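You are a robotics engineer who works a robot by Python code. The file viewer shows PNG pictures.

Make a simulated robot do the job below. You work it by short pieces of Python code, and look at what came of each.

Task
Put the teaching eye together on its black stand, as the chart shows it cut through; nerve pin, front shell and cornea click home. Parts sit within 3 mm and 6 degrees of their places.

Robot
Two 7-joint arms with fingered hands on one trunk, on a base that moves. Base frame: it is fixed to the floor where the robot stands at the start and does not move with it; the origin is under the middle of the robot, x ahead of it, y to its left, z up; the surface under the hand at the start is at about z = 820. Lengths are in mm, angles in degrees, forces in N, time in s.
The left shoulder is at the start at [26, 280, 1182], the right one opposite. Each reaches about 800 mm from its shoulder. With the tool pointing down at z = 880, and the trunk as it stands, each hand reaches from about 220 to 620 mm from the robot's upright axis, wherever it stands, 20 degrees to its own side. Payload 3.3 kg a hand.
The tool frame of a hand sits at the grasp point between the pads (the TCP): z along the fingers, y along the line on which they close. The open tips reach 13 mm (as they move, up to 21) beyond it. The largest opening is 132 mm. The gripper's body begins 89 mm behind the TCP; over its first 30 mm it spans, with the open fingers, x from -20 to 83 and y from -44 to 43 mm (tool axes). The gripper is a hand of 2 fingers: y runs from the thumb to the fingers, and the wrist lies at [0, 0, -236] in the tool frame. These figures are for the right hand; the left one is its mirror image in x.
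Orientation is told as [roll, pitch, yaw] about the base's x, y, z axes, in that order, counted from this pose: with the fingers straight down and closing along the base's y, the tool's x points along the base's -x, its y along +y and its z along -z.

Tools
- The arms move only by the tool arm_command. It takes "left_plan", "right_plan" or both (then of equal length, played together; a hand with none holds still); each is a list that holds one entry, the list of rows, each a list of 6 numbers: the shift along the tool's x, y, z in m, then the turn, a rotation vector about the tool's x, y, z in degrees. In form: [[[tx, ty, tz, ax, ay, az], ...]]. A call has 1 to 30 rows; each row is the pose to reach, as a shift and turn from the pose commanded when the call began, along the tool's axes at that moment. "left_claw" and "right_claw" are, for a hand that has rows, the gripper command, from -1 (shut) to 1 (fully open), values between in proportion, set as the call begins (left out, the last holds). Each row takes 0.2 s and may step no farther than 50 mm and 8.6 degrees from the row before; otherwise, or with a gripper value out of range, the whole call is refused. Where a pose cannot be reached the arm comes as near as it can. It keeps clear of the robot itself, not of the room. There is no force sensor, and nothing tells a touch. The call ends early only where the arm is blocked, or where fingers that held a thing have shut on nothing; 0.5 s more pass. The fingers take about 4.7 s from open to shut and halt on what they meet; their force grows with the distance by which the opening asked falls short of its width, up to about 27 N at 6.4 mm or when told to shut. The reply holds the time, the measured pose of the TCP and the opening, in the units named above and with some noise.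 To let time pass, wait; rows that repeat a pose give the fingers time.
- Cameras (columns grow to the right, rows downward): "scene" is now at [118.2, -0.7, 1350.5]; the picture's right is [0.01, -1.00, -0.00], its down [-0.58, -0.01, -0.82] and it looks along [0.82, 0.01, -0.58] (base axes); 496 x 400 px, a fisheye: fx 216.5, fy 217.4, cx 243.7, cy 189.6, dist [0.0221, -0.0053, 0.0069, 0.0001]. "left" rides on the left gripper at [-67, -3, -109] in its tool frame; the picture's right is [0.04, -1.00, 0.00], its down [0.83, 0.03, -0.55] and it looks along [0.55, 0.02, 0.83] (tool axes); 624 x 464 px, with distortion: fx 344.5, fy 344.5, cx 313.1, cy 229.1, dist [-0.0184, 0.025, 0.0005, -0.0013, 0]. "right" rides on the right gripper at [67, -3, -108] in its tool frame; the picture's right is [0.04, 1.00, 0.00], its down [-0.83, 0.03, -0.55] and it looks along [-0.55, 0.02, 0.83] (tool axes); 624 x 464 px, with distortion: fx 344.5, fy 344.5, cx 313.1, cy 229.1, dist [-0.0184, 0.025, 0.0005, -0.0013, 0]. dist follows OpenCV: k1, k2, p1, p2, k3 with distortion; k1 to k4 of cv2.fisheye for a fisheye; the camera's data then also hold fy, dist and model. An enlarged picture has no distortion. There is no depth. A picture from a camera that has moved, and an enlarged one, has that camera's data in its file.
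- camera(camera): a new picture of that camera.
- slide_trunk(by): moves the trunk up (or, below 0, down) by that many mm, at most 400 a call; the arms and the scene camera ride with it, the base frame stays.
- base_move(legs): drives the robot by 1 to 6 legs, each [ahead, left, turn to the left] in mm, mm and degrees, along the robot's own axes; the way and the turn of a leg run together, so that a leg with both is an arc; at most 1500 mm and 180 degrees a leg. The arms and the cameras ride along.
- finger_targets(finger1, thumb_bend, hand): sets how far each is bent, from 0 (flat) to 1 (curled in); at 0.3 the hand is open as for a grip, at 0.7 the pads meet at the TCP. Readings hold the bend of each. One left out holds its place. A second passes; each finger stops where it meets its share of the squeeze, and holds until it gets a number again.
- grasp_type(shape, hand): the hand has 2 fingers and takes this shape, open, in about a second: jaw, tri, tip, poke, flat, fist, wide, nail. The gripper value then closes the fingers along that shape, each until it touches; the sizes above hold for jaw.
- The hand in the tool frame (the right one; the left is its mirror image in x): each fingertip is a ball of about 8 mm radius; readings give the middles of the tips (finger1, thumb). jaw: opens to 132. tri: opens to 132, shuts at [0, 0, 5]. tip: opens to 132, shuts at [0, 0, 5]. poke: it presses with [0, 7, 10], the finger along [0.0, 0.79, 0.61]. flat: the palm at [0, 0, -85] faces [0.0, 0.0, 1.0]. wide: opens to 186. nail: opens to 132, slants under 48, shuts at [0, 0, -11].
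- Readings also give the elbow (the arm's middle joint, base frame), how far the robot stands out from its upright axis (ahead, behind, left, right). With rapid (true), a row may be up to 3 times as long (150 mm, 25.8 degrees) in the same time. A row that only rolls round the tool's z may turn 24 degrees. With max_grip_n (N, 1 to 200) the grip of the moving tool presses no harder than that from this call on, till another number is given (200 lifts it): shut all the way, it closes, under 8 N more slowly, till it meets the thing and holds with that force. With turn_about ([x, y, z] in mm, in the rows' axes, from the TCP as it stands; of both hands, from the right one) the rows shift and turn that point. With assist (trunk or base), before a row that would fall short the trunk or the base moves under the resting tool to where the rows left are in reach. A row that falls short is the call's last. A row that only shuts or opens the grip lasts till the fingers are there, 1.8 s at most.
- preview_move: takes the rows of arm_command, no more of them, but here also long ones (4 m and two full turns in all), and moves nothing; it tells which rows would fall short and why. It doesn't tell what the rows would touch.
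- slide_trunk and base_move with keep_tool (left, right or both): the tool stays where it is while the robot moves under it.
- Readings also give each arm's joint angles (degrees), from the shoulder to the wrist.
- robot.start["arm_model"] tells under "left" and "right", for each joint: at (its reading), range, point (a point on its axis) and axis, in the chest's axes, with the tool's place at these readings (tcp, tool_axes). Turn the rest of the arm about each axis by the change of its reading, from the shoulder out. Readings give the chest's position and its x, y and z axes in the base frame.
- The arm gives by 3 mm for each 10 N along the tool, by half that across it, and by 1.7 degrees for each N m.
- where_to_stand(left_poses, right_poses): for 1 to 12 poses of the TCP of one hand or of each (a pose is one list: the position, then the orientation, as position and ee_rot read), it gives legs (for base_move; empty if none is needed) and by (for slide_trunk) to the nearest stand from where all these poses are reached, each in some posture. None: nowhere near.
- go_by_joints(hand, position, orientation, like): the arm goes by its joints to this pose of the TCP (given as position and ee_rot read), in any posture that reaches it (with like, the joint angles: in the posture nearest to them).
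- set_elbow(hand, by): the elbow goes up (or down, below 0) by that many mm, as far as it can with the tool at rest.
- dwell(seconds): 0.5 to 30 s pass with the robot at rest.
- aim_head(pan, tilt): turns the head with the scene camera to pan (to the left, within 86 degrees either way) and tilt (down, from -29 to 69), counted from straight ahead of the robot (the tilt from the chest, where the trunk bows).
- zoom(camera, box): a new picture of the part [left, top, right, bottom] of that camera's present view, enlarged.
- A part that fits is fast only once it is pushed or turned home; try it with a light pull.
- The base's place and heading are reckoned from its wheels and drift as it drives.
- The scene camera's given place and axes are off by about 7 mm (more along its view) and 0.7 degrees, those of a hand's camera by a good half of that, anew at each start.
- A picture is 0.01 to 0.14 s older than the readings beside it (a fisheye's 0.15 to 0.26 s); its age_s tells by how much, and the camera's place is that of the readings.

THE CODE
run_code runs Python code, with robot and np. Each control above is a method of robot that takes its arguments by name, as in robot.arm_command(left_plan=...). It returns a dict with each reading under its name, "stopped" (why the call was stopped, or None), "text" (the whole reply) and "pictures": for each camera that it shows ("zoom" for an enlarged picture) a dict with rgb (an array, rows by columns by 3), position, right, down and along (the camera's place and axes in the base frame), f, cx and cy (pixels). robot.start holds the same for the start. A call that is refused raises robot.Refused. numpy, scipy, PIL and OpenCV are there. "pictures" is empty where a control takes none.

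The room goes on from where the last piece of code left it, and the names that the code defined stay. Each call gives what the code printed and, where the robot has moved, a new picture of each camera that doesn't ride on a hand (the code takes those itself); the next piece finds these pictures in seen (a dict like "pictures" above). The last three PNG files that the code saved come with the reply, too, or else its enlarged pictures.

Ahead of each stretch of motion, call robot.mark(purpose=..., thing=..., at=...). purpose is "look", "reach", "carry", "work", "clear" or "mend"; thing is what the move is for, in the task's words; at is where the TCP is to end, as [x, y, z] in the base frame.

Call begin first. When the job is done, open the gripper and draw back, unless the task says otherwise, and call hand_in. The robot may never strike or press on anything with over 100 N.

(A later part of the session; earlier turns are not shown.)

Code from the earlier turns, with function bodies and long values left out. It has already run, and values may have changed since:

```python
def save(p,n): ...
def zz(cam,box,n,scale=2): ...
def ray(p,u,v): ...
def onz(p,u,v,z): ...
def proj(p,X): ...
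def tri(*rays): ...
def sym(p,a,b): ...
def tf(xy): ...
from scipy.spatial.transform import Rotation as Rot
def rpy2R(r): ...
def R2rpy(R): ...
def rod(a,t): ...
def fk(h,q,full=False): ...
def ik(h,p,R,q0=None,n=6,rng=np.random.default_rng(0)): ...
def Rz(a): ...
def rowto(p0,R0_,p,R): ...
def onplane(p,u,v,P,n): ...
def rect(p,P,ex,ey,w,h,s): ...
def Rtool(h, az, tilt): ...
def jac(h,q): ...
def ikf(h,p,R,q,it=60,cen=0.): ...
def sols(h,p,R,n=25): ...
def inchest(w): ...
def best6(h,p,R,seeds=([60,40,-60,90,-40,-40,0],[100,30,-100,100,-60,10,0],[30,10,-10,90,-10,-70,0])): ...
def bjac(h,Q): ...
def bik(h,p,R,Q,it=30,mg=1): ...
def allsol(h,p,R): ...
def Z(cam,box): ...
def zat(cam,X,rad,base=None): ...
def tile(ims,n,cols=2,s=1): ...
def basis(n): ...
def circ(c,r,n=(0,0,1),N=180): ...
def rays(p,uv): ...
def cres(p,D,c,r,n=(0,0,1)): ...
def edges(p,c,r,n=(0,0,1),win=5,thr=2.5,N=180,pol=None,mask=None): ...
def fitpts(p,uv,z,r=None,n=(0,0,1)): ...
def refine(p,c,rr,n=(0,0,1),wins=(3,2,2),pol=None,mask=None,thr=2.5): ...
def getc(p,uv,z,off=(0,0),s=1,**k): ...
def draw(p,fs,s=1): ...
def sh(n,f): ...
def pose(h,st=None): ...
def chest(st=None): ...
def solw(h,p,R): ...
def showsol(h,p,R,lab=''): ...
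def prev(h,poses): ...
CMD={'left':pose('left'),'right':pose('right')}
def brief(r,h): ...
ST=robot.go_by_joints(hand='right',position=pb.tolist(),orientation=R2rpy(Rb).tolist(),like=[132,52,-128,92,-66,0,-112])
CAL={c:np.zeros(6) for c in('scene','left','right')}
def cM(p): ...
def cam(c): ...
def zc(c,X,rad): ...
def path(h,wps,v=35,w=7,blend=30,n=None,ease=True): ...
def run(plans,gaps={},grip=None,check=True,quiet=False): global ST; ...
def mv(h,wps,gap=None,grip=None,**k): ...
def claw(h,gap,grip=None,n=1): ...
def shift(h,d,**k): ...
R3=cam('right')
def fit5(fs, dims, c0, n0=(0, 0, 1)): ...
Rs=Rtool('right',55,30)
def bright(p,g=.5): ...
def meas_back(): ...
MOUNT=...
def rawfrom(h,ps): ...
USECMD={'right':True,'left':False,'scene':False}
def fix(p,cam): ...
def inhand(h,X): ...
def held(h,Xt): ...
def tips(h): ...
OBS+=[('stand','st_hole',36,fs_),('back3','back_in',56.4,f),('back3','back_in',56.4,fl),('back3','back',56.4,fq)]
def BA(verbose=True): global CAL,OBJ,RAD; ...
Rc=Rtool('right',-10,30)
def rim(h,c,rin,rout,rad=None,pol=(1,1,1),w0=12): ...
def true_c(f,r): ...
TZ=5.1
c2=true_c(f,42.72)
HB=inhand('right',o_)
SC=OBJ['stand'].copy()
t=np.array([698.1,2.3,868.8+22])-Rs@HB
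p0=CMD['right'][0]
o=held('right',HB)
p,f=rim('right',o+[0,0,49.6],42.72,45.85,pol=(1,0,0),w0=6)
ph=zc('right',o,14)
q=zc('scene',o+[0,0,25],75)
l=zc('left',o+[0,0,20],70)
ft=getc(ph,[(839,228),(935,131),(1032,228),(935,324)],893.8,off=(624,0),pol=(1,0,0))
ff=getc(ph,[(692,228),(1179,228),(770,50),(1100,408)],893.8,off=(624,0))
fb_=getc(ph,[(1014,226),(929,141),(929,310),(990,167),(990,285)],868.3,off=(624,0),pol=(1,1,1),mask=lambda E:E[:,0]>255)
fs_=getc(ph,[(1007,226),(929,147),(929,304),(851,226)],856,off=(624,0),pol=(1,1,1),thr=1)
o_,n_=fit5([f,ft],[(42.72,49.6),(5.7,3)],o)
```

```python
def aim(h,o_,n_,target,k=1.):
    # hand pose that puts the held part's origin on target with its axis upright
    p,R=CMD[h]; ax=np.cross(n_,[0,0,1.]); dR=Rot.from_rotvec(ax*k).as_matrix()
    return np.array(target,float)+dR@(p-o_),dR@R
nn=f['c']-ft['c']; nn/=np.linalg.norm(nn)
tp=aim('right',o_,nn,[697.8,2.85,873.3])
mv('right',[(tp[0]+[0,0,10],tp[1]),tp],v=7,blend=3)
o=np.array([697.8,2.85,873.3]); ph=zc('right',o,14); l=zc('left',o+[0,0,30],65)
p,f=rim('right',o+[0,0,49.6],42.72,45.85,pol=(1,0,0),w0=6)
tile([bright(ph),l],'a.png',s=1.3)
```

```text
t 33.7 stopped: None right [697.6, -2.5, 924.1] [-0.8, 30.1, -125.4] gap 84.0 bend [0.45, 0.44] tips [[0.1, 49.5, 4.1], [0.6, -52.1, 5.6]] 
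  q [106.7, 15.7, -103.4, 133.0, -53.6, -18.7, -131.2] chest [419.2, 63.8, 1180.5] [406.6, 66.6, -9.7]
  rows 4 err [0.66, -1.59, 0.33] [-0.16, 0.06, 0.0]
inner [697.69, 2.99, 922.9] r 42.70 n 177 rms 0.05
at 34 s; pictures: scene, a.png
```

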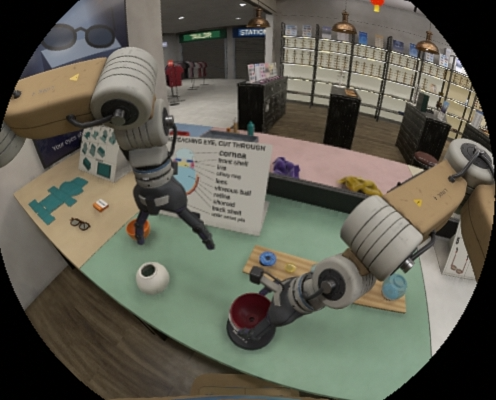

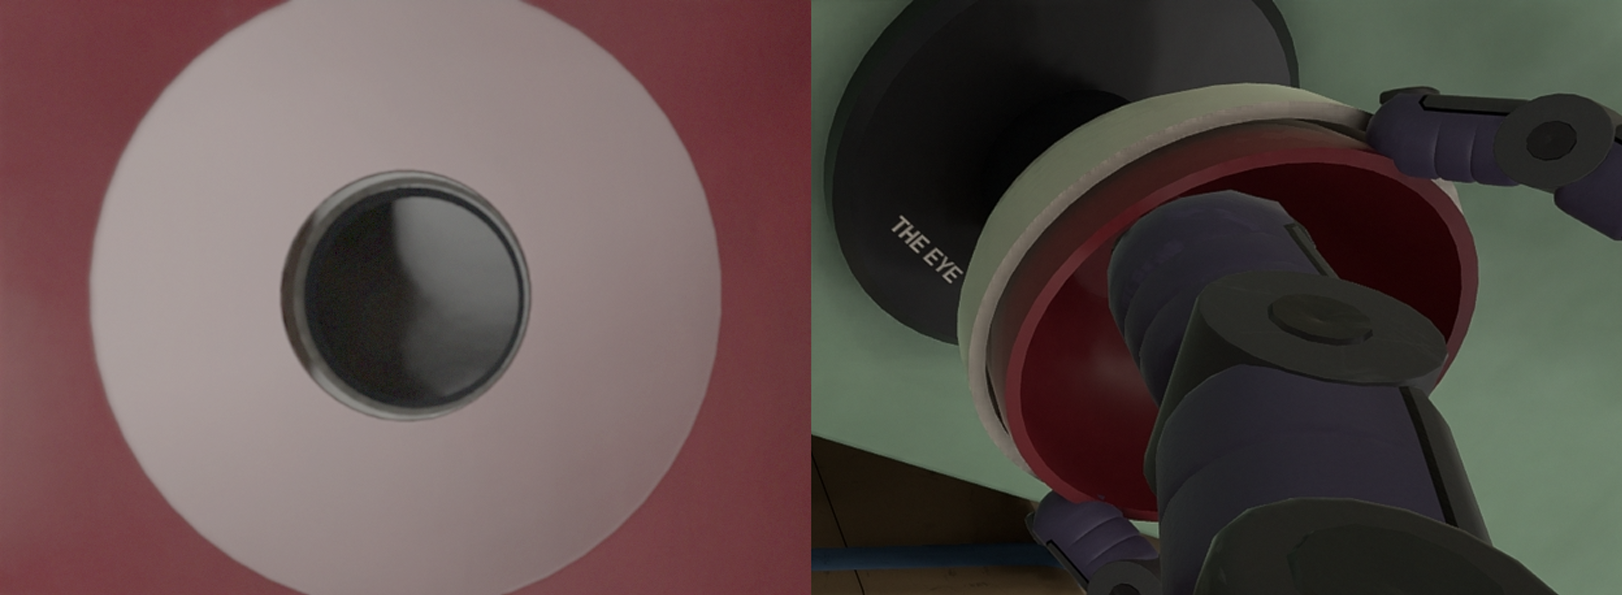

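```python
robot.mark(purpose='clear',thing='choroid',at=(CMD['right'][0]+[0,0,40]).tolist())
claw('right',99)
o=np.array([698,2.6,868.8]); ph=zc('right',o,14); l=zc('left',o+[0,0,30],65)
p,f=rim('right',o+[0,0,49.6],42.72,50,pol=(1,0,0),w0=6); print(true_c(f,42.72))
fo=refine(p,[698,2.6,912.4],50,wins=(6,3,2)); sh('back',fo); print(true_c(fo,50.0))
tile([bright(ph),l,draw(p,[f,fo])],'a.png')
```

```text
t 34.9 stopped: None right [697.6, -2.4, 924.4] [-0.7, 30.3, -125.3] gap 100.1 bend [0.4, 0.4] tips [[-0.3, 57.0, 5.8], [0.3, -57.6, 5.0]] 
  q [106.8, 15.7, -103.4, 133.0, -53.6, -18.7, -131.2] chest [419.1, 63.9, 1180.5] [406.6, 66.6, -9.7]
  rows 1 err [0.66, -1.49, 0.63] [-0.05, -0.12, 0.05]
inner [698.2, 2.74, 918.4] r 43.80 n 100 rms 0.15
[698.2   2.7 921.7]
back [698.24, 3.12, 912.4] r 49.22 n 140 rms 0.19
[698.2   3.2 910.2]
at 35 s; pictures: scene, a.png
```

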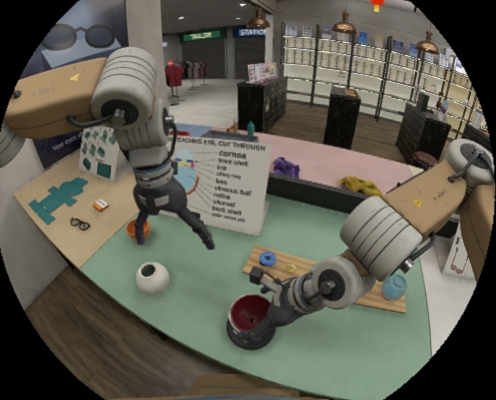

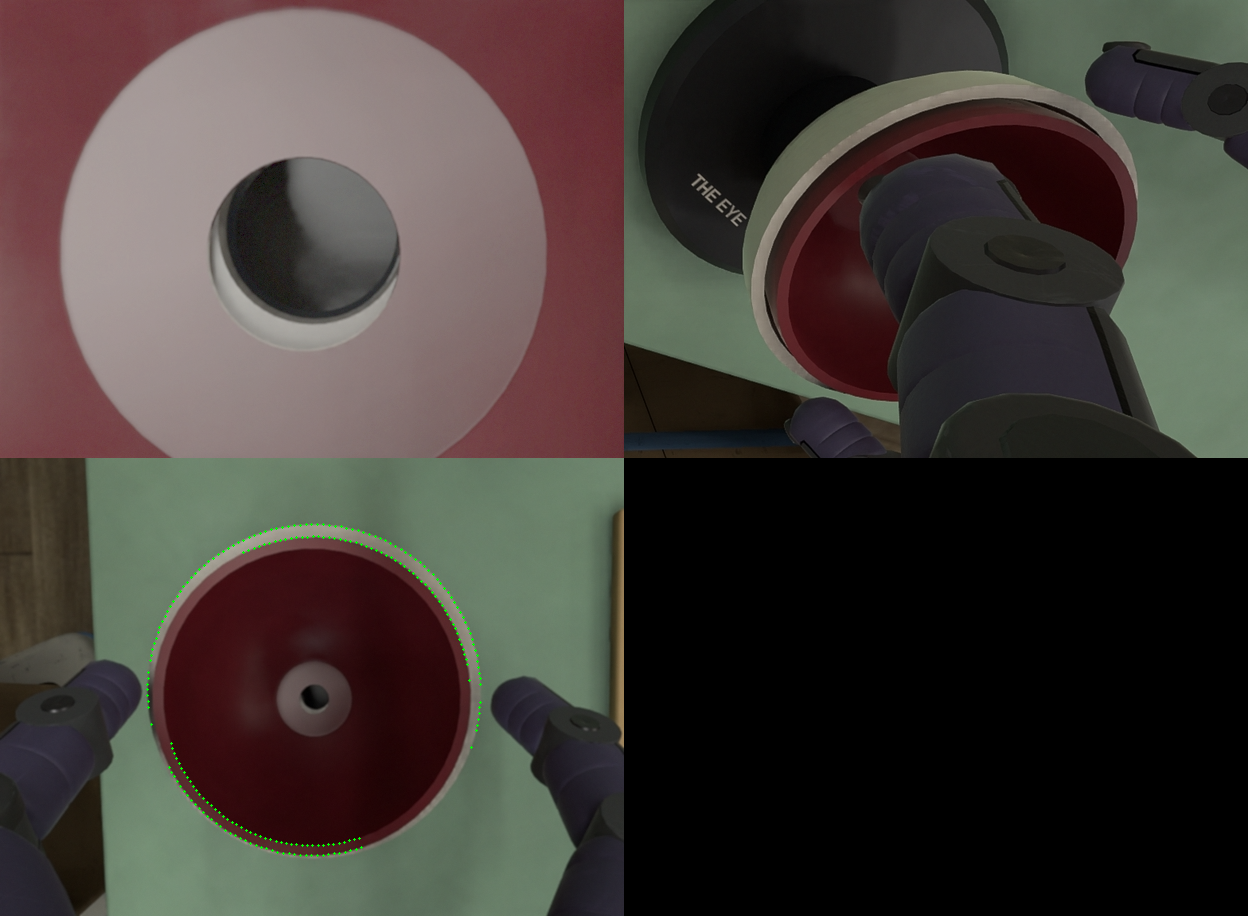

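```python
f=getc(p,[(163,697),(312,548),(461,697),(312,846)],918.4,off=(0,458),pol=(1,0,0)); sh('cho rim',f)
ft=getc(ph,[(208,253),(304,156),(400,253),(304,351)],871.8); sh('cho hole',ft)
fb_=getc(ph,[(219,235),(245,298),(310,324),(375,295),(395,265)],868.3,pol=(1,1,1),mask=lambda E:E[:,1]>250); sh('back hole',fb_)
fo=refine(p,[698,2.6,912.4],50,wins=(4,3,2),pol=(-1,0,-1),mask=lambda E:E[:,1]<260); sh('back',fo)
o_,n_=fit5([f,ft],[(42.72,49.6),(5.75,3)],o)
print(ST['left_position'],ST['left_ee_rot'],CMD['left'][0],R2rpy(CMD['left'][1]))
Rr=Rtool('left',-15,30); gr=np.r_[OBJ['ret'][:2],869.2]-TZ*Rr[:,2]
for az in (-65,-75,-85):
    Rsl=Rtool('left',az,30)
    ps=path('left',[(gr+[-10,0,70],Rr),(gr,Rr),(gr+[0,0,115],Rr),([698,2,995],Rsl),([698,2,930],Rsl)],v=48,w=8,blend=10); print(len(ps),prev('left',ps))
```

```text
cho rim [696.66, 1.84, 918.4] r 42.20 n 180 rms 0.05
cho hole [696.73, 1.75, 871.8] r 5.71 n 177 rms 0.05
back hole [697.67, 2.58, 868.3] r 5.43 n 68 rms 0.05
back [697.9, 2.77, 912.4] r 49.58 n 88 rms 0.06
  origin [696.72, 1.76, 867.18] lean x,y deg [-0.14, 0.15] rms 0.051
[809.6, 143.5, 1041.4] [0.2, 0.1, -10.1] [ 808.7  142.7 1042.3] [  0.2   0.1 -10.1]
23 every row is in reach
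23 every row is in reach
23 every row is in reach
at 35 s; pictures: scene
```

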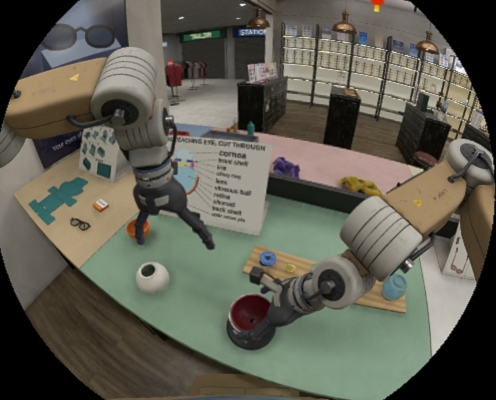

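```python
for az in (20,10,0,-15,-85):
    showsol('right',[723,-336,872],Rtool('right',az,0),'pin %d'%az); showsol('right',[698,2,920],Rtool('right',az,0),'   stand %d'%az)
p0=CMD['right'][0]
for az in (15,5):
    Rp=Rtool('right',az,0)
    ps=path('right',[(p0+[0,0,45],Rs),([723,-336,950],Rp),([723,-336,872],Rp),([723,-336,985],Rp),([698,2,985],Rtool('right',0,0)),([698,2,895],Rtool('right',0,0))],v=48,w=8,blend=10); print(len(ps),prev('right',ps))
def toolpt(h,uv,x):
    t,M=MOUNT[h]; pp=dict(R3); d=CAL[h]; M2=M@Rot.from_rotvec(d[3:],degrees=True).as_matrix(); pp['position']=t+M@d[:3]; pp['right'],pp['down'],pp['along']=M2.T
    return onplane(pp,uv[0],uv[1],np.array([x,0,0.]),np.array([1.,0,0]))
for uv,x in [((527,230),10),((549,299),11.5),((518,231),10),((560,304),11.5),((82,215),11),((60,282),12.5),((100,214),11),((35,288),12.5)]: print(toolpt('right',uv,x))
```

```text
pin 20 | 18 [115, 44, -128, 106, -65, 10, -151]
   stand 20 | 14 [114, -8, -104, 101, -68, 18, -100]
pin 10 | 18 [115, 44, -128, 106, -65, 10, -141]
   stand 10 | 14 [113, -8, -103, 101, -70, 18, -90]
pin 0 | 18 [115, 44, -128, 106, -65, 10, -131]
   stand 0 | 14 [114, -8, -104, 101, -69, 18, -80]
pin -15 | 17 [114, 45, -126, 106, -67, 10, -117]
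   stand -15 | 14 [117, -9, -107, 102, -64, 20, -63]
pin -85 | 18 [115, 45, -127, 106, -66, 10, -47]
   stand -85 | 14 [114, -8, -104, 101, -69, 18, 5]
22 every row is in reach
22 every row is in reach
[ 10.   67.8 -19.7]
[ 11.5  55.5 -51.6]
[ 10.   64.5 -20.5]
[ 11.5  57.2 -53. ]
[ 11.  -67.1 -21.9]
[ 12.5 -54.5 -52.1]
[ 11.  -62.3 -21. ]
[ 12.5 -58.4 -54.2]
at 35 s; pictures: scene
```

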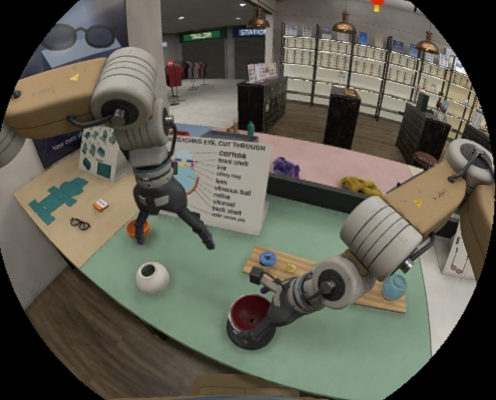

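```python
Rp=Rtool('right',15,0); Rr=Rtool('left',-10,30); gr=np.r_[OBJ['ret'][:2],869.2]-TZ*Rr[:,2]; p0=CMD['right'][0]
pinh=np.r_[OBJ['pin'][:2],905]
robot.mark(purpose='reach',thing='retina',at=gr.tolist())
run({'right':path('right',[(p0+[0,0,32],CMD['right'][1])],n=2)},check=False,quiet=True) if False else None
pr=path('right',[(p0+[0,0,55],Rs),(pinh+[0,30,55],Rp),(pinh,Rp)],v=42,blend=[22,35])
pl=path('left',[(gr+[-12,-8,75],Rr),(gr+[0,0,22],Rr)],n=len(pr),blend=35)
run({'right':pr,'left':pl},{'left':97}); USECMD['left']=True
p=zc('left',OBJ['ret']+[0,0,52.4],62); f=refine(p,OBJ['ret']+[0,0,52.4],42.1,wins=(16,5,2),pol=(-1,.5,1)); sh('ret',f); print(p['rep']-p['raw']['position'])
pp=zc('right',OBJ['pin']-[0,0,8],22)
q=zc('scene',SC+[0,0,80],62)
tile([draw(p,[f]+[(t,8,t-p['position']) for t in tips('left')]),draw(pp,[(OBJ['pin'],7)]),q,cam('left')],'a.png')
```

```text
t 38.3 stopped: None right [723.7, -335.9, 905.5] [0.0, 0.0, -164.9] gap 100.5 bend [0.4, 0.4] tips [[-0.3, 57.0, 5.8], [0.3, -57.6, 5.0]] 
  q [118.9, 45.3, -124.6, 107.8, -70.5, 13.4, -146.1] chest [419.5, 63.8, 1180.5] [406.6, 66.6, -9.7]
  rows 12 err [0.22, 0.52, 0.5] [0.0, 0.0, 0.1]
t 38.3 stopped: None left [1043.2, 330.5, 895.4] [-0.1, -29.9, -9.9] gap 96.0 bend [0.4, 0.41] tips [[0.3, 57.2, 4.4], [-0.3, -56.7, 4.6]] 
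  q [107.9, 41.6, -125.4, 81.9, -44.5, -4.5, -138.0] chest [419.5, 63.8, 1180.5] [406.6, 66.6, -9.7]
  rows 12 err [-0.54, 0.65, -0.22] [-0.07, 0.11, 0.05]
ret [1048.37, 330.39, 872.3] r 42.20 n 180 rms 0.05
[0.6 0.3 0.5]
at 38 s; pictures: scene, a.png
```

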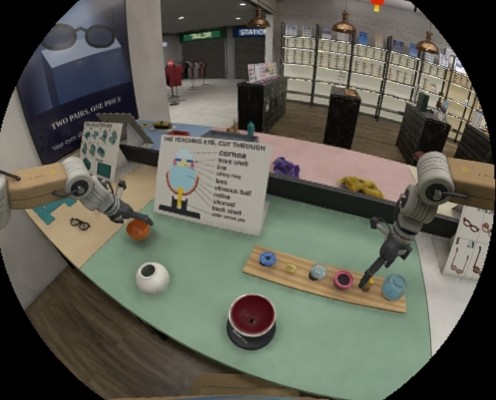

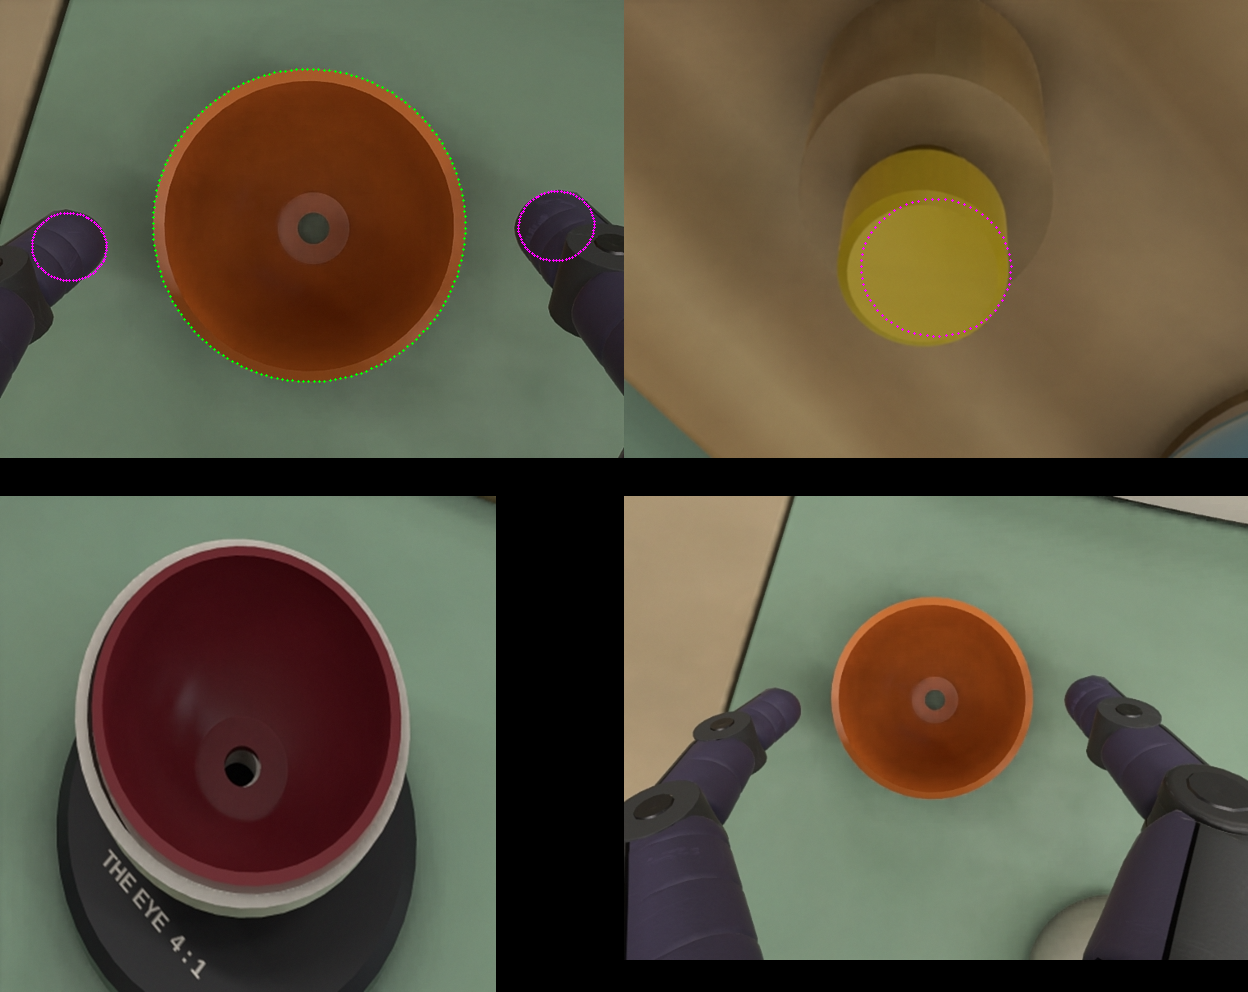

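```python
OBS.append(('ret','ret',52.4,f)); c=true_c(f,42.08); print(c)
fi=refine(p,f['c'],39.2,wins=(4,2,2),pol=(1,0,0)); sh('in',fi); OBS.append(('ret','ret_in',52.4,fi))
fpin=getc(pp,[(846,272),(925,200),(1003,272),(925,342)],874,off=(624,0),thr=1); sh('pin',fpin); OBS.append(('pin','pin7',0,fpin))
gr=c-[0,0,3.2]-TZ*Rr[:,2]
mv('left',[(gr,Rr)],v=12)
p=zc('left',c,62); f=refine(p,c,42.1,wins=(10,5,2),pol=(-1,.5,1)); sh('ret',f); c2=true_c(f,42.08); print(c2,tips('left').mean(0)); OBS.append(('ret','ret',52.4,f))
tile([draw(p,[f]+[(t,8,t-p['position']) for t in tips('left')]),draw(pp,[fpin])],'a.png',s=1.3)
```

```text
[1048.4  330.4  872.7]
in [1048.33, 330.41, 872.3] r 39.13 n 162 rms 0.05
pin [722.59, -335.37, 874.0] r 7.03 n 150 rms 0.03
t 39.4 stopped: None left [1046.2, 331.1, 874.3] [-0.1, -29.9, -9.9] gap 96.0 bend [0.4, 0.41] tips [[0.3, 57.2, 4.4], [-0.3, -56.7, 4.6]] 
  q [104.7, 40.9, -125.8, 79.9, -41.8, -5.3, -139.0] chest [419.7, 63.8, 1180.5] [406.6, 66.6, -9.7]
  rows 4 err [0.35, 0.28, 0.38] [-0.07, 0.11, 0.05]
ret [1047.8, 330.88, 872.7] r 41.77 n 180 rms 0.06
[1047.8  330.9  871.8] [1048.1  330.7  870. ]
at 39 s; pictures: scene, a.png
```

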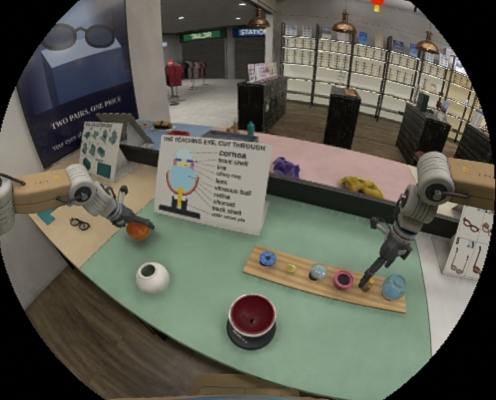

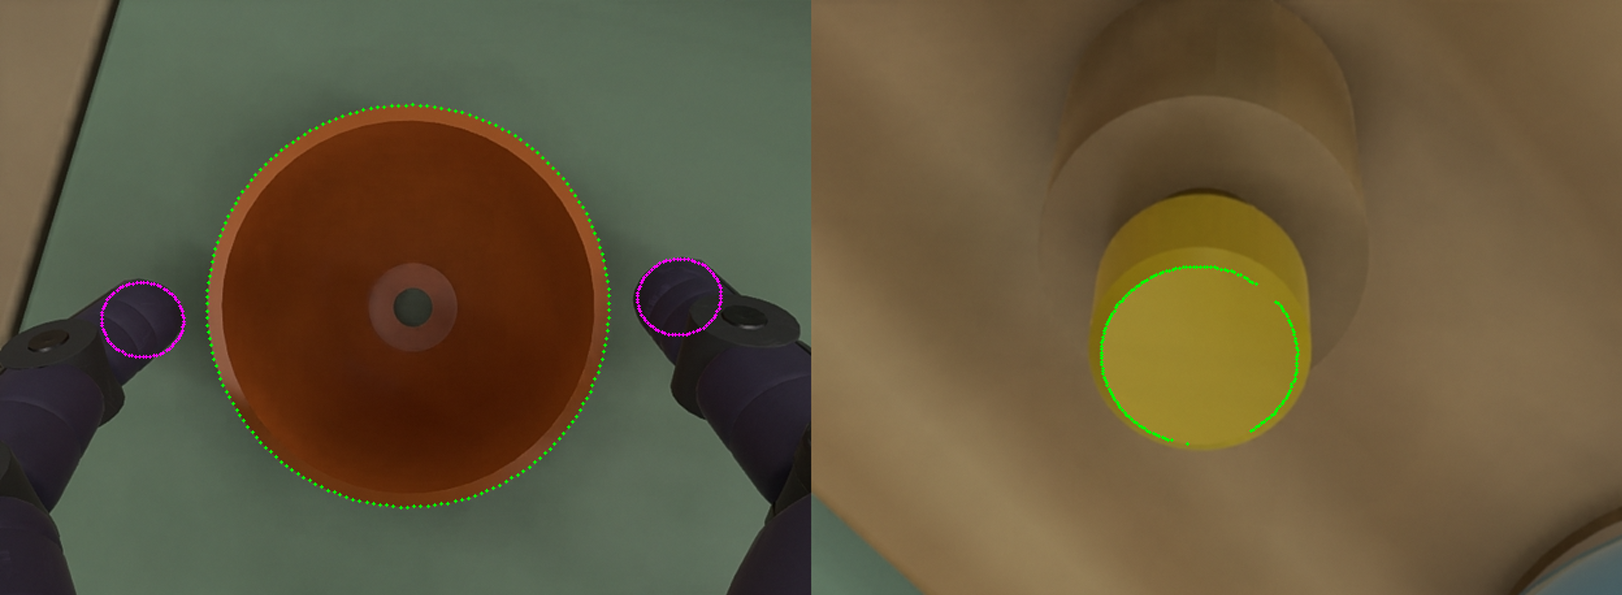

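```python
run({'left':[(CMD['left'][0]+[-.4,.1,-1.3],Rr)]*5},{'left':0},grip=10)
p=zc('left',c2,56); f=refine(p,c2,42.1,wins=(10,5,2),pol=(-1,.5,1)); sh('ret',f); c3=true_c(f,42.08)
ph=zc('left',c3-[0,0,49.4],14); ft=refine(ph,c3-[0,0,49.4],5.72,wins=(20,6,2)); sh('hole',ft)
o_,n_=fit5([f,ft],[(42.08,52.4),(5.75,3)],c3-[0,0,52.4]); print(tips('left'))
assert 70<ST['left_finger_gap']<85 and np.linalg.norm(c3-c2)<2.5
HL=inhand('left',o_); Rsl=Rtool('left',-75,30); BA(False)
t=np.array([697.6,2.2,872+24])-Rsl@HL; p0=CMD['left'][0]
robot.mark(purpose='carry',thing='retina',at=(t-[0,0,20]).tolist())
pl=path('left',[(p0+[-12,-8,105],Rr),(t+[0,0,58],Rsl),(t,Rsl)],v=40,w=7,blend=[45,30])
run({'left':pl,'right':[CMD['right']]},{'right':30})
o=held('left',HL); print(o)
p=zc('left',o+[0,0,52.4],56); ph=zc('left',o,14); q=zc('scene',o+[0,0,25],75)
tile([p,bright(ph),q,cam('right')],'a.png')
```

```text
t 40.9 stopped: None left [1045.6, 330.8, 873.0] [-0.2, -29.9, -9.9] gap 77.4 bend [0.49, 0.44] tips [[0.5, 42.6, 5.4], [0.1, -54.1, 3.7]] 
  q [104.6, 41.1, -125.8, 80.1, -41.6, -5.5, -139.0] chest [419.6, 63.8, 1180.5] [406.6, 66.6, -9.7]
  rows 5 err [0.15, -0.12, 0.38] [-0.15, 0.13, 0.0]
ret [1047.91, 327.34, 871.78] r 41.43 n 42 rms 0.19
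hole [1047.65, 325.57, 820.48] r 5.77 n 180 rms 0.02
  origin [1047.63, 325.43, 817.65] lean x,y deg [0.46, 2.82] rms 0.087
[[1055.1  372.5  867.7]
 [1037.8  277.3  869.4]]
Traceback (most recent call last):
  File "code48", line 5, in <module>
    assert 70<ST['left_finger_gap']<85 and np.linalg.norm(c3-c2)<2.5
           ^^^^^^^^^^^^^^^^^^^^^^^^^^^^^^^^^^^^^^^^^^^^^^^^^^^^^^^^^
AssertionError
at 41 s; pictures: scene, 251_zoom.png, 253_zoom.png
```

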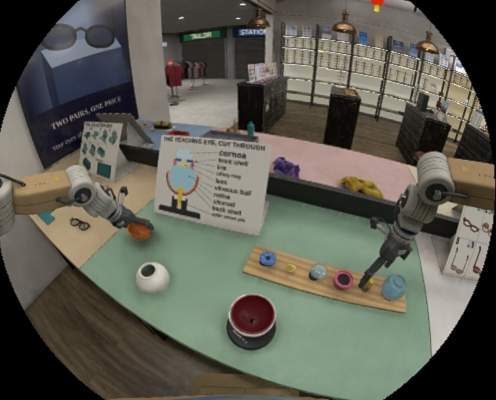

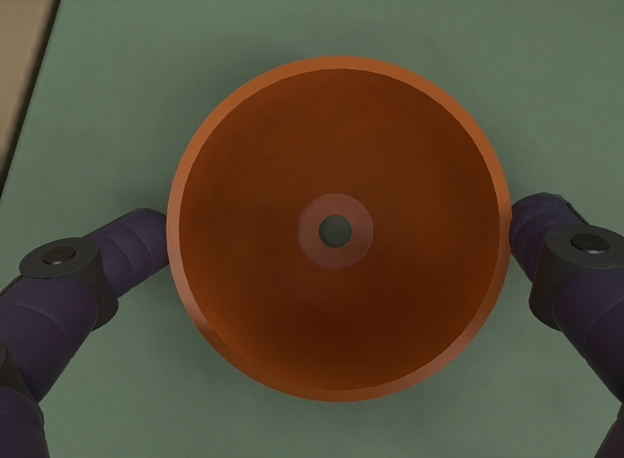

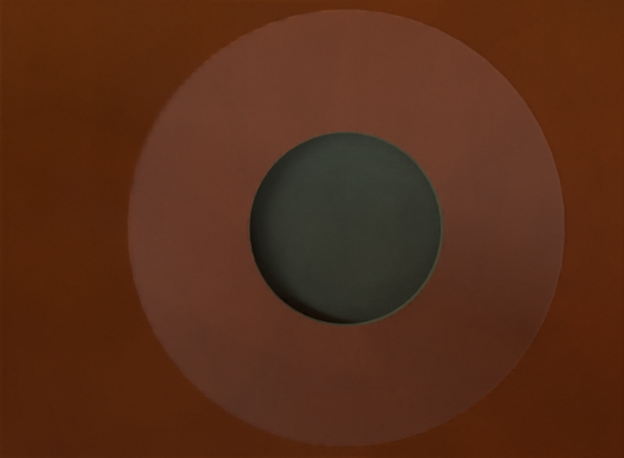

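```python
f=getc(p,[(166,228),(338,55),(512,228),(338,402)],871.8,pol=(-1,.5,1)); sh('ret',f); c3=true_c(f,42.08)
o_,n_=fit5([f,ft],[(42.08,52.4),(5.75,3)],c3-[0,0,52.4])
HL=inhand('left',o_); Rsl=Rtool('left',-75,30); BA(False)
t=np.array([697.6,2.2,872+24])-Rsl@HL; p0=CMD['left'][0]
robot.mark(purpose='carry',thing='retina',at=(t-[0,0,20]).tolist())
pl=path('left',[(p0+[-12,-8,105],Rr),(t+[0,0,58],Rsl),(t,Rsl)],v=40,w=7,blend=[45,30])
run({'left':pl,'right':[CMD['right']]},{'right':30})
o=held('left',HL); print(o)
p=zc('left',o+[0,0,52.4],56); ph=zc('left',o,14); q=zc('scene',o+[0,0,25],75)
tile([p,bright(ph),q,cam('right')],'a.png')
```

```text
ret [1047.25, 325.24, 871.8] r 42.29 n 173 rms 0.07
  origin [1047.68, 325.6, 820.0] lean x,y deg [-0.65, -0.55] rms 0.072
t 45.5 stopped: None left [703.2, 6.7, 949.4] [-0.1, -30.4, -74.8] gap 74.5 bend [0.49, 0.45] tips [[0.5, 42.6, 5.4], [0.0, -52.7, 4.9]] 
  q [117.0, 10.3, -107.2, 130.7, -46.9, -13.8, -126.0] chest [418.2, 62.8, 1182.8] [406.6, 66.6, -9.7]
  rows 17 err [1.72, 0.23, 0.79] [-0.41, -0.02, 0.15]
t 45.5 stopped: None right [724.2, -336.6, 904.7] [0.0, 0.0, -164.9] gap 28.2 bend [0.61, 0.61] tips [[-0.2, 22.5, 4.7], [0.0, -22.3, 5.5]] 
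  q [118.7, 45.0, -124.4, 107.8, -70.4, 13.3, -145.8] chest [418.2, 62.8, 1182.8] [406.6, 66.6, -9.7]
  rows 17 err [0.72, -0.18, -0.3] [0.0, 0.0, 0.1]
[697.6   2.2 896. ]
at 45 s; pictures: scene, a.png
```

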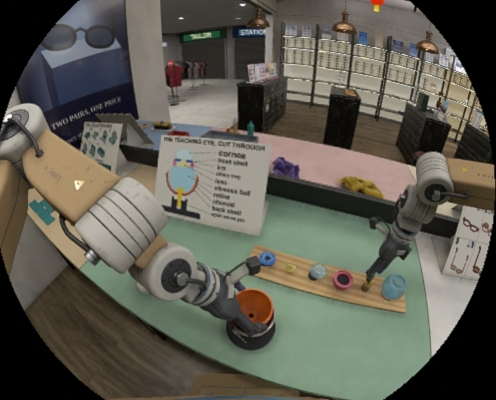

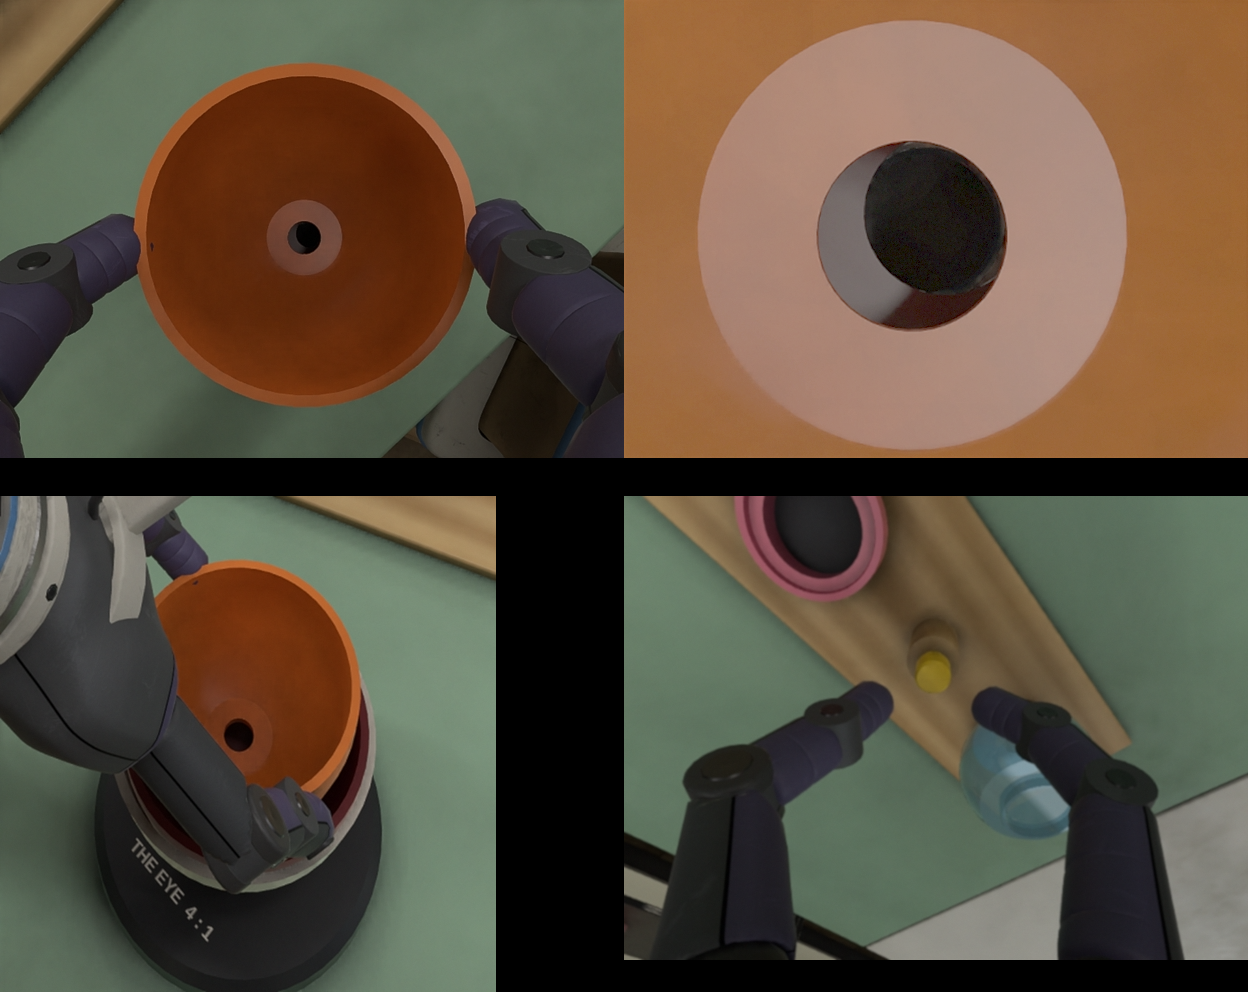

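```python
f=getc(p,[(134,235),(305,63),(477,235),(305,407)],948.4,pol=(-1,.5,1)); sh('ret',f)
ft=getc(ph,[(817,235),(912,141),(1007,235),(912,331)],899,off=(624,0),pol=(1,0,0)); sh('ret hole',ft)
fc_=getc(ph,[(864,210),(880,160),(890,270),(920,289),(960,292)],871.8,off=(624,0),pol=(1,0,0),thr=1,mask=lambda E:np.hypot(E[:,0]-288,E[:,1]-235)<88); sh('cho hole',fc_)
o_,n_=fit5([f,ft],[(42.08,52.4),(5.75,3)],o); print(tips('left'))
for uv,x in [((1047-624,712-496),10),((1120-624,778-496),11.5),((832-624,709-496),11),((720-624,762-496),12.5)]: print(toolpt('right',uv,x))
fq=refine(q,[698,2.6,912.4],50,wins=(5,3,2),pol=(-1,-1,-1),mask=lambda E:E[:,1]>290); sh('back scene',fq)
fq2=refine(q,o_+[0,0,52.4],42.08,wins=(6,3,2),pol=(-1,.5,1),mask=lambda E:E[:,1]<300); sh('ret scene',fq2)
```

```text
ret [698.79, 3.04, 948.4] r 42.10 n 166 rms 0.05
ret hole [699.09, 2.89, 899.0] r 5.76 n 180 rms 0.01
cho hole [697.47, 0.86, 871.8] r 5.61 n 77 rms 0.03
  origin [699.11, 2.87, 896.07] lean x,y deg [-0.49, 0.26] rms 0.037
[[743.2  15.3 943.7]
 [651.2  -9.5 944.4]]
[ 10.   36.9 -13.2]
[ 11.5  45.9 -46. ]
[ 11.  -31.1 -17.9]
[ 12.5 -49.9 -46.1]
back scene [692.9, 4.28, 912.4] r 46.83 n 57 rms 0.10
ret scene [698.62, 3.81, 948.47] r 42.19 n 94 rms 0.12
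at 45 s; pictures: none, as the robot has not moved
```

```python
tg=np.array([697.8,.8,877]); tp=aim('left',o_,n_,tg)
mv('left',[(tp[0]+[0,0,12],tp[1]),tp],v=7,blend=3)
ph=zc('left',tg,14); p=zc('left',tg+[0,0,52.4],60); q=zc('scene',tg+[0,0,35],70)
tile([bright(ph),p,q],'a.png')
```

```text
t 46.8 stopped: None left [701.7, 6.0, 931.3] [-0.5, -29.5, -74.6] gap 74.5 bend [0.49, 0.45] tips [[0.5, 42.6, 5.4], [0.0, -52.7, 4.9]] 
  q [114.0, 8.9, -109.0, 129.3, -46.5, -15.9, -127.6] chest [418.2, 62.7, 1182.8] [406.6, 66.6, -9.7]
  rows 5 err [1.08, 1.84, 1.76] [0.11, 0.06, 0.15]
at 47 s; pictures: scene, a.png
```

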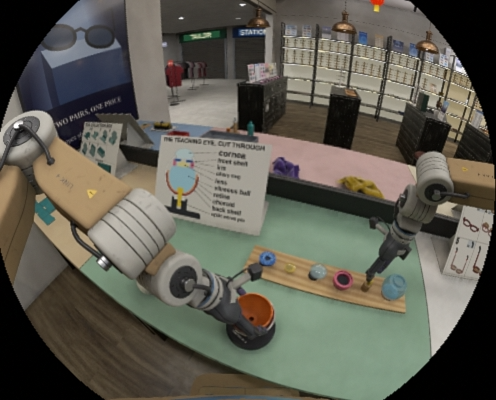

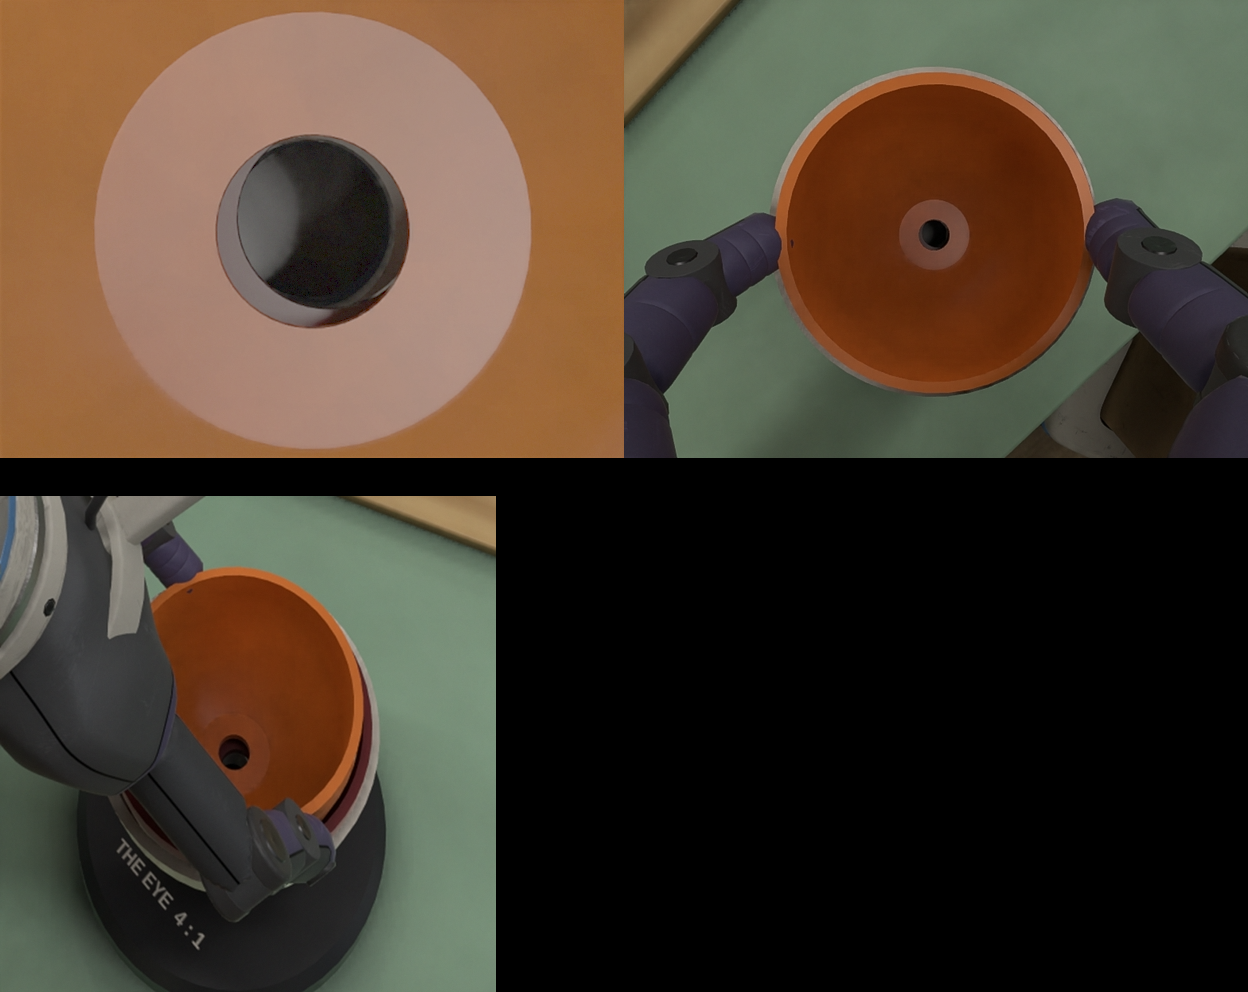

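```python
fw=np.array([np.cos(np.radians(-75)),np.sin(np.radians(-75)),0])
shift('left',1.3*fw+[-.3,0,-1.3],n=1)
robot.mark(purpose='clear',thing='retina',at=(CMD['left'][0]+[0,0,40]).tolist())
claw('left',104)
ph=zc('left',tg,14); p=zc('left',tg+[0,0,48],60); q=zc('scene',tg+[0,0,35],70)
tile([bright(ph),p,q],'a.png')
```

```text
t 47.4 stopped: None left [700.7, 4.1, 929.0] [-0.4, -29.5, -74.6] gap 74.5 bend [0.49, 0.45] tips [[0.5, 42.6, 5.4], [0.0, -52.7, 4.9]] 
  q [113.6, 8.6, -109.1, 128.9, -46.4, -16.2, -127.8] chest [418.2, 62.7, 1182.8] [406.6, 66.6, -9.7]
  rows 1 err [0.04, 1.2, 0.76] [0.14, -0.03, 0.2]
t 48.6 stopped: None left [700.6, 4.2, 928.9] [-0.5, -29.5, -74.6] gap 105.4 bend [0.38, 0.39] tips [[0.2, 60.7, 6.2], [-0.1, -60.1, 5.2]] 
  q [113.6, 8.6, -109.1, 128.9, -46.4, -16.2, -127.8] chest [418.2, 62.7, 1182.8] [406.6, 66.6, -9.7]
  rows 1 err [-0.06, 1.3, 0.66] [0.11, 0.06, 0.15]
at 49 s; pictures: scene, a.png
```

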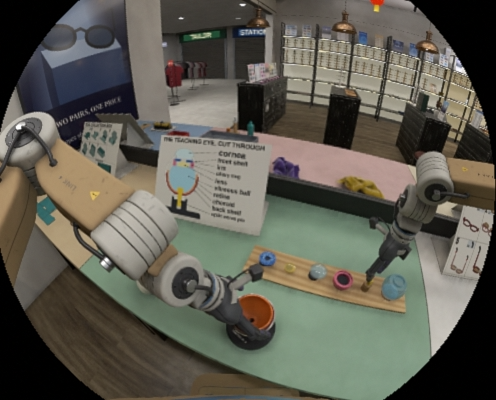

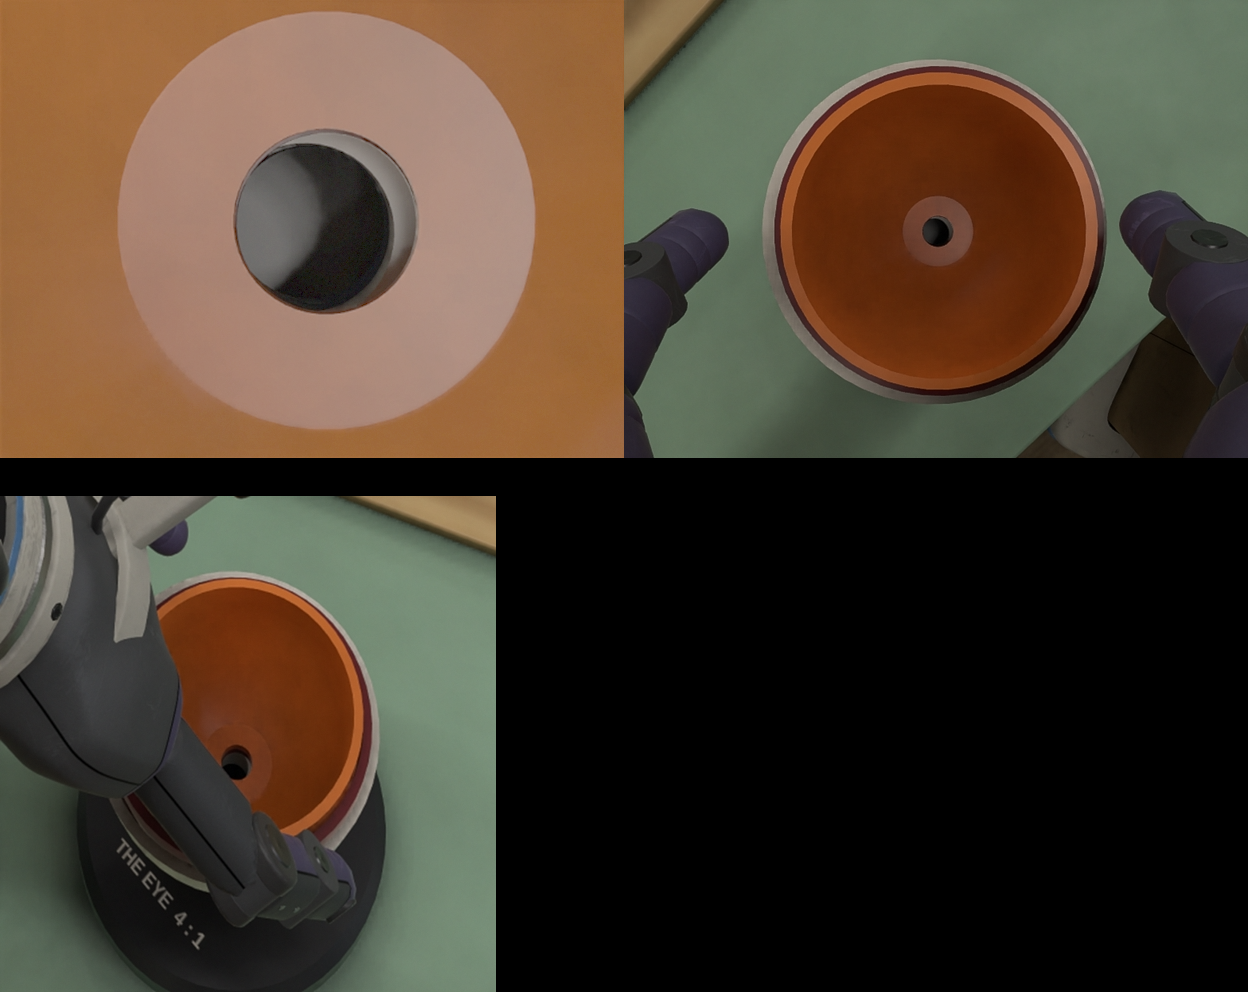

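```python
ft=getc(ph,[(233,221),(326,128),(419,221),(326,314)],875.2,pol=(1,0,0)); sh('ret hole',ft)
fs_=getc(ph,[(300,143),(360,163),(390,210),(380,272),(270,152)],868.3,pol=(1,1,1),mask=lambda E:np.hypot(E[:,0]-326,E[:,1]-221)<86); sh('back hole',fs_)
f=getc(p,[(792,231),(938,84),(1086,231),(938,378)],924.4,off=(624,0),pol=(1,0,0)); sh('ret in',f)
fo=getc(p,[(763,231),(935,59),(1107,231),(935,404)],912.4,off=(624,0),pol=(-1,1,-.5)); sh('back',fo)
fit5([f,ft],[(39.05,52.4),(5.75,3)],tg)
OBS+=[('back4','back',56.4,fo),('ret2','ret_in',52.4,f)]
Rl=Rtool('left',40,0); lp=np.array([810,150,980.]); p0=CMD['left'][0]
pl=path('left',[(p0+[0,0,50],Rsl),(lp,Rl)],v=40,w=8,blend=22)
print(len(pl),prev('left',pl+[([866,261,900],Rl),([866,261,836],Rl),([866,261,990],Rl),([698,2,1000],Rl),([698,2,928],Rl)]))
BA(False); print(OBJ['pin'],true_c(fpin,RAD['pin7']))
```

```text
ret hole [697.12, 0.03, 875.2] r 5.71 n 177 rms 0.02
back hole [698.11, 0.7, 868.3] r 5.36 n 79 rms 0.06
ret in [697.21, 0.39, 924.4] r 38.63 n 155 rms 0.05
back [698.34, 1.24, 912.4] r 49.66 n 128 rms 0.05
  origin [697.11, 0.01, 870.66] lean x,y deg [0.12, 0.56] rms 0.036
17 every row is in reach
[ 723.1 -335.9  874.2] [ 722.6 -335.4  874. ]
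at 49 s; pictures: scene
```

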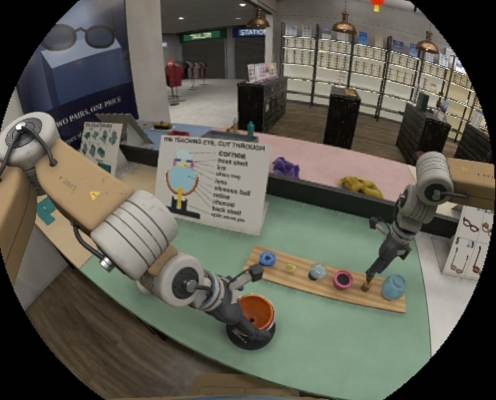

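```python
gp=np.array([722.6,-335.4,870.3+TZ])
robot.mark(purpose='reach',thing='optic nerve pin',at=gp.tolist())
pr=path('right',[(gp,Rp)],n=7); pr=[CMD['right']]*(len(pl)-7)+pr
run({'left':pl,'right':pr},{'left':122})
pp=zc('right',OBJ['pin']-[0,0,5],30); fpin=refine(pp,[722.6,-335.4,874],7.03,wins=(6,3,2),thr=1); sh('pin',fpin)
q=zc('scene',OBJ['pin'],40); l=zc('left',SC+[0,0,90],70)
print(tips('right'))
tile([draw(pp,[fpin]+[(t,8,t-pp['position']) for t in tips('right')]),draw(q,[(t,8,t-q['position']) for t in tips('right')]+[(OBJ['pin'],7)]),l,cam('left')],'a.png')
```

```text
t 52.8 stopped: None left [810.2, 152.1, 981.2] [-0.3, 0.0, 40.1] gap 121.9 bend [0.33, 0.34] tips [[-0.3, 68.5, 5.5], [-0.1, -69.8, 5.0]] 
  q [124.3, 16.2, -112.4, 103.3, -70.2, 27.1, -44.0] chest [418.5, 63.0, 1182.4] [406.6, 66.6, -9.7]
  rows 17 err [0.2, 2.1, 1.2] [-0.23, -0.19, 0.1]
t 52.8 stopped: None right [722.5, -334.3, 873.7] [0.0, 0.0, -164.9] gap 28.2 bend [0.61, 0.61] tips [[-0.2, 22.5, 4.7], [0.0, -22.3, 5.5]] 
  q [114.3, 44.9, -125.2, 107.2, -67.4, 9.5, -145.8] chest [418.5, 63.0, 1182.4] [406.6, 66.6, -9.7]
  rows 17 err [-0.1, 1.1, -1.7] [0.0, 0.0, 0.1]
pin [722.44, -335.85, 874.0] r 7.44 n 84 rms 0.11
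[[ 728.2 -357.2  870.7]
 [ 716.8 -313.9  869.9]]
at 53 s; pictures: scene, a.png
```

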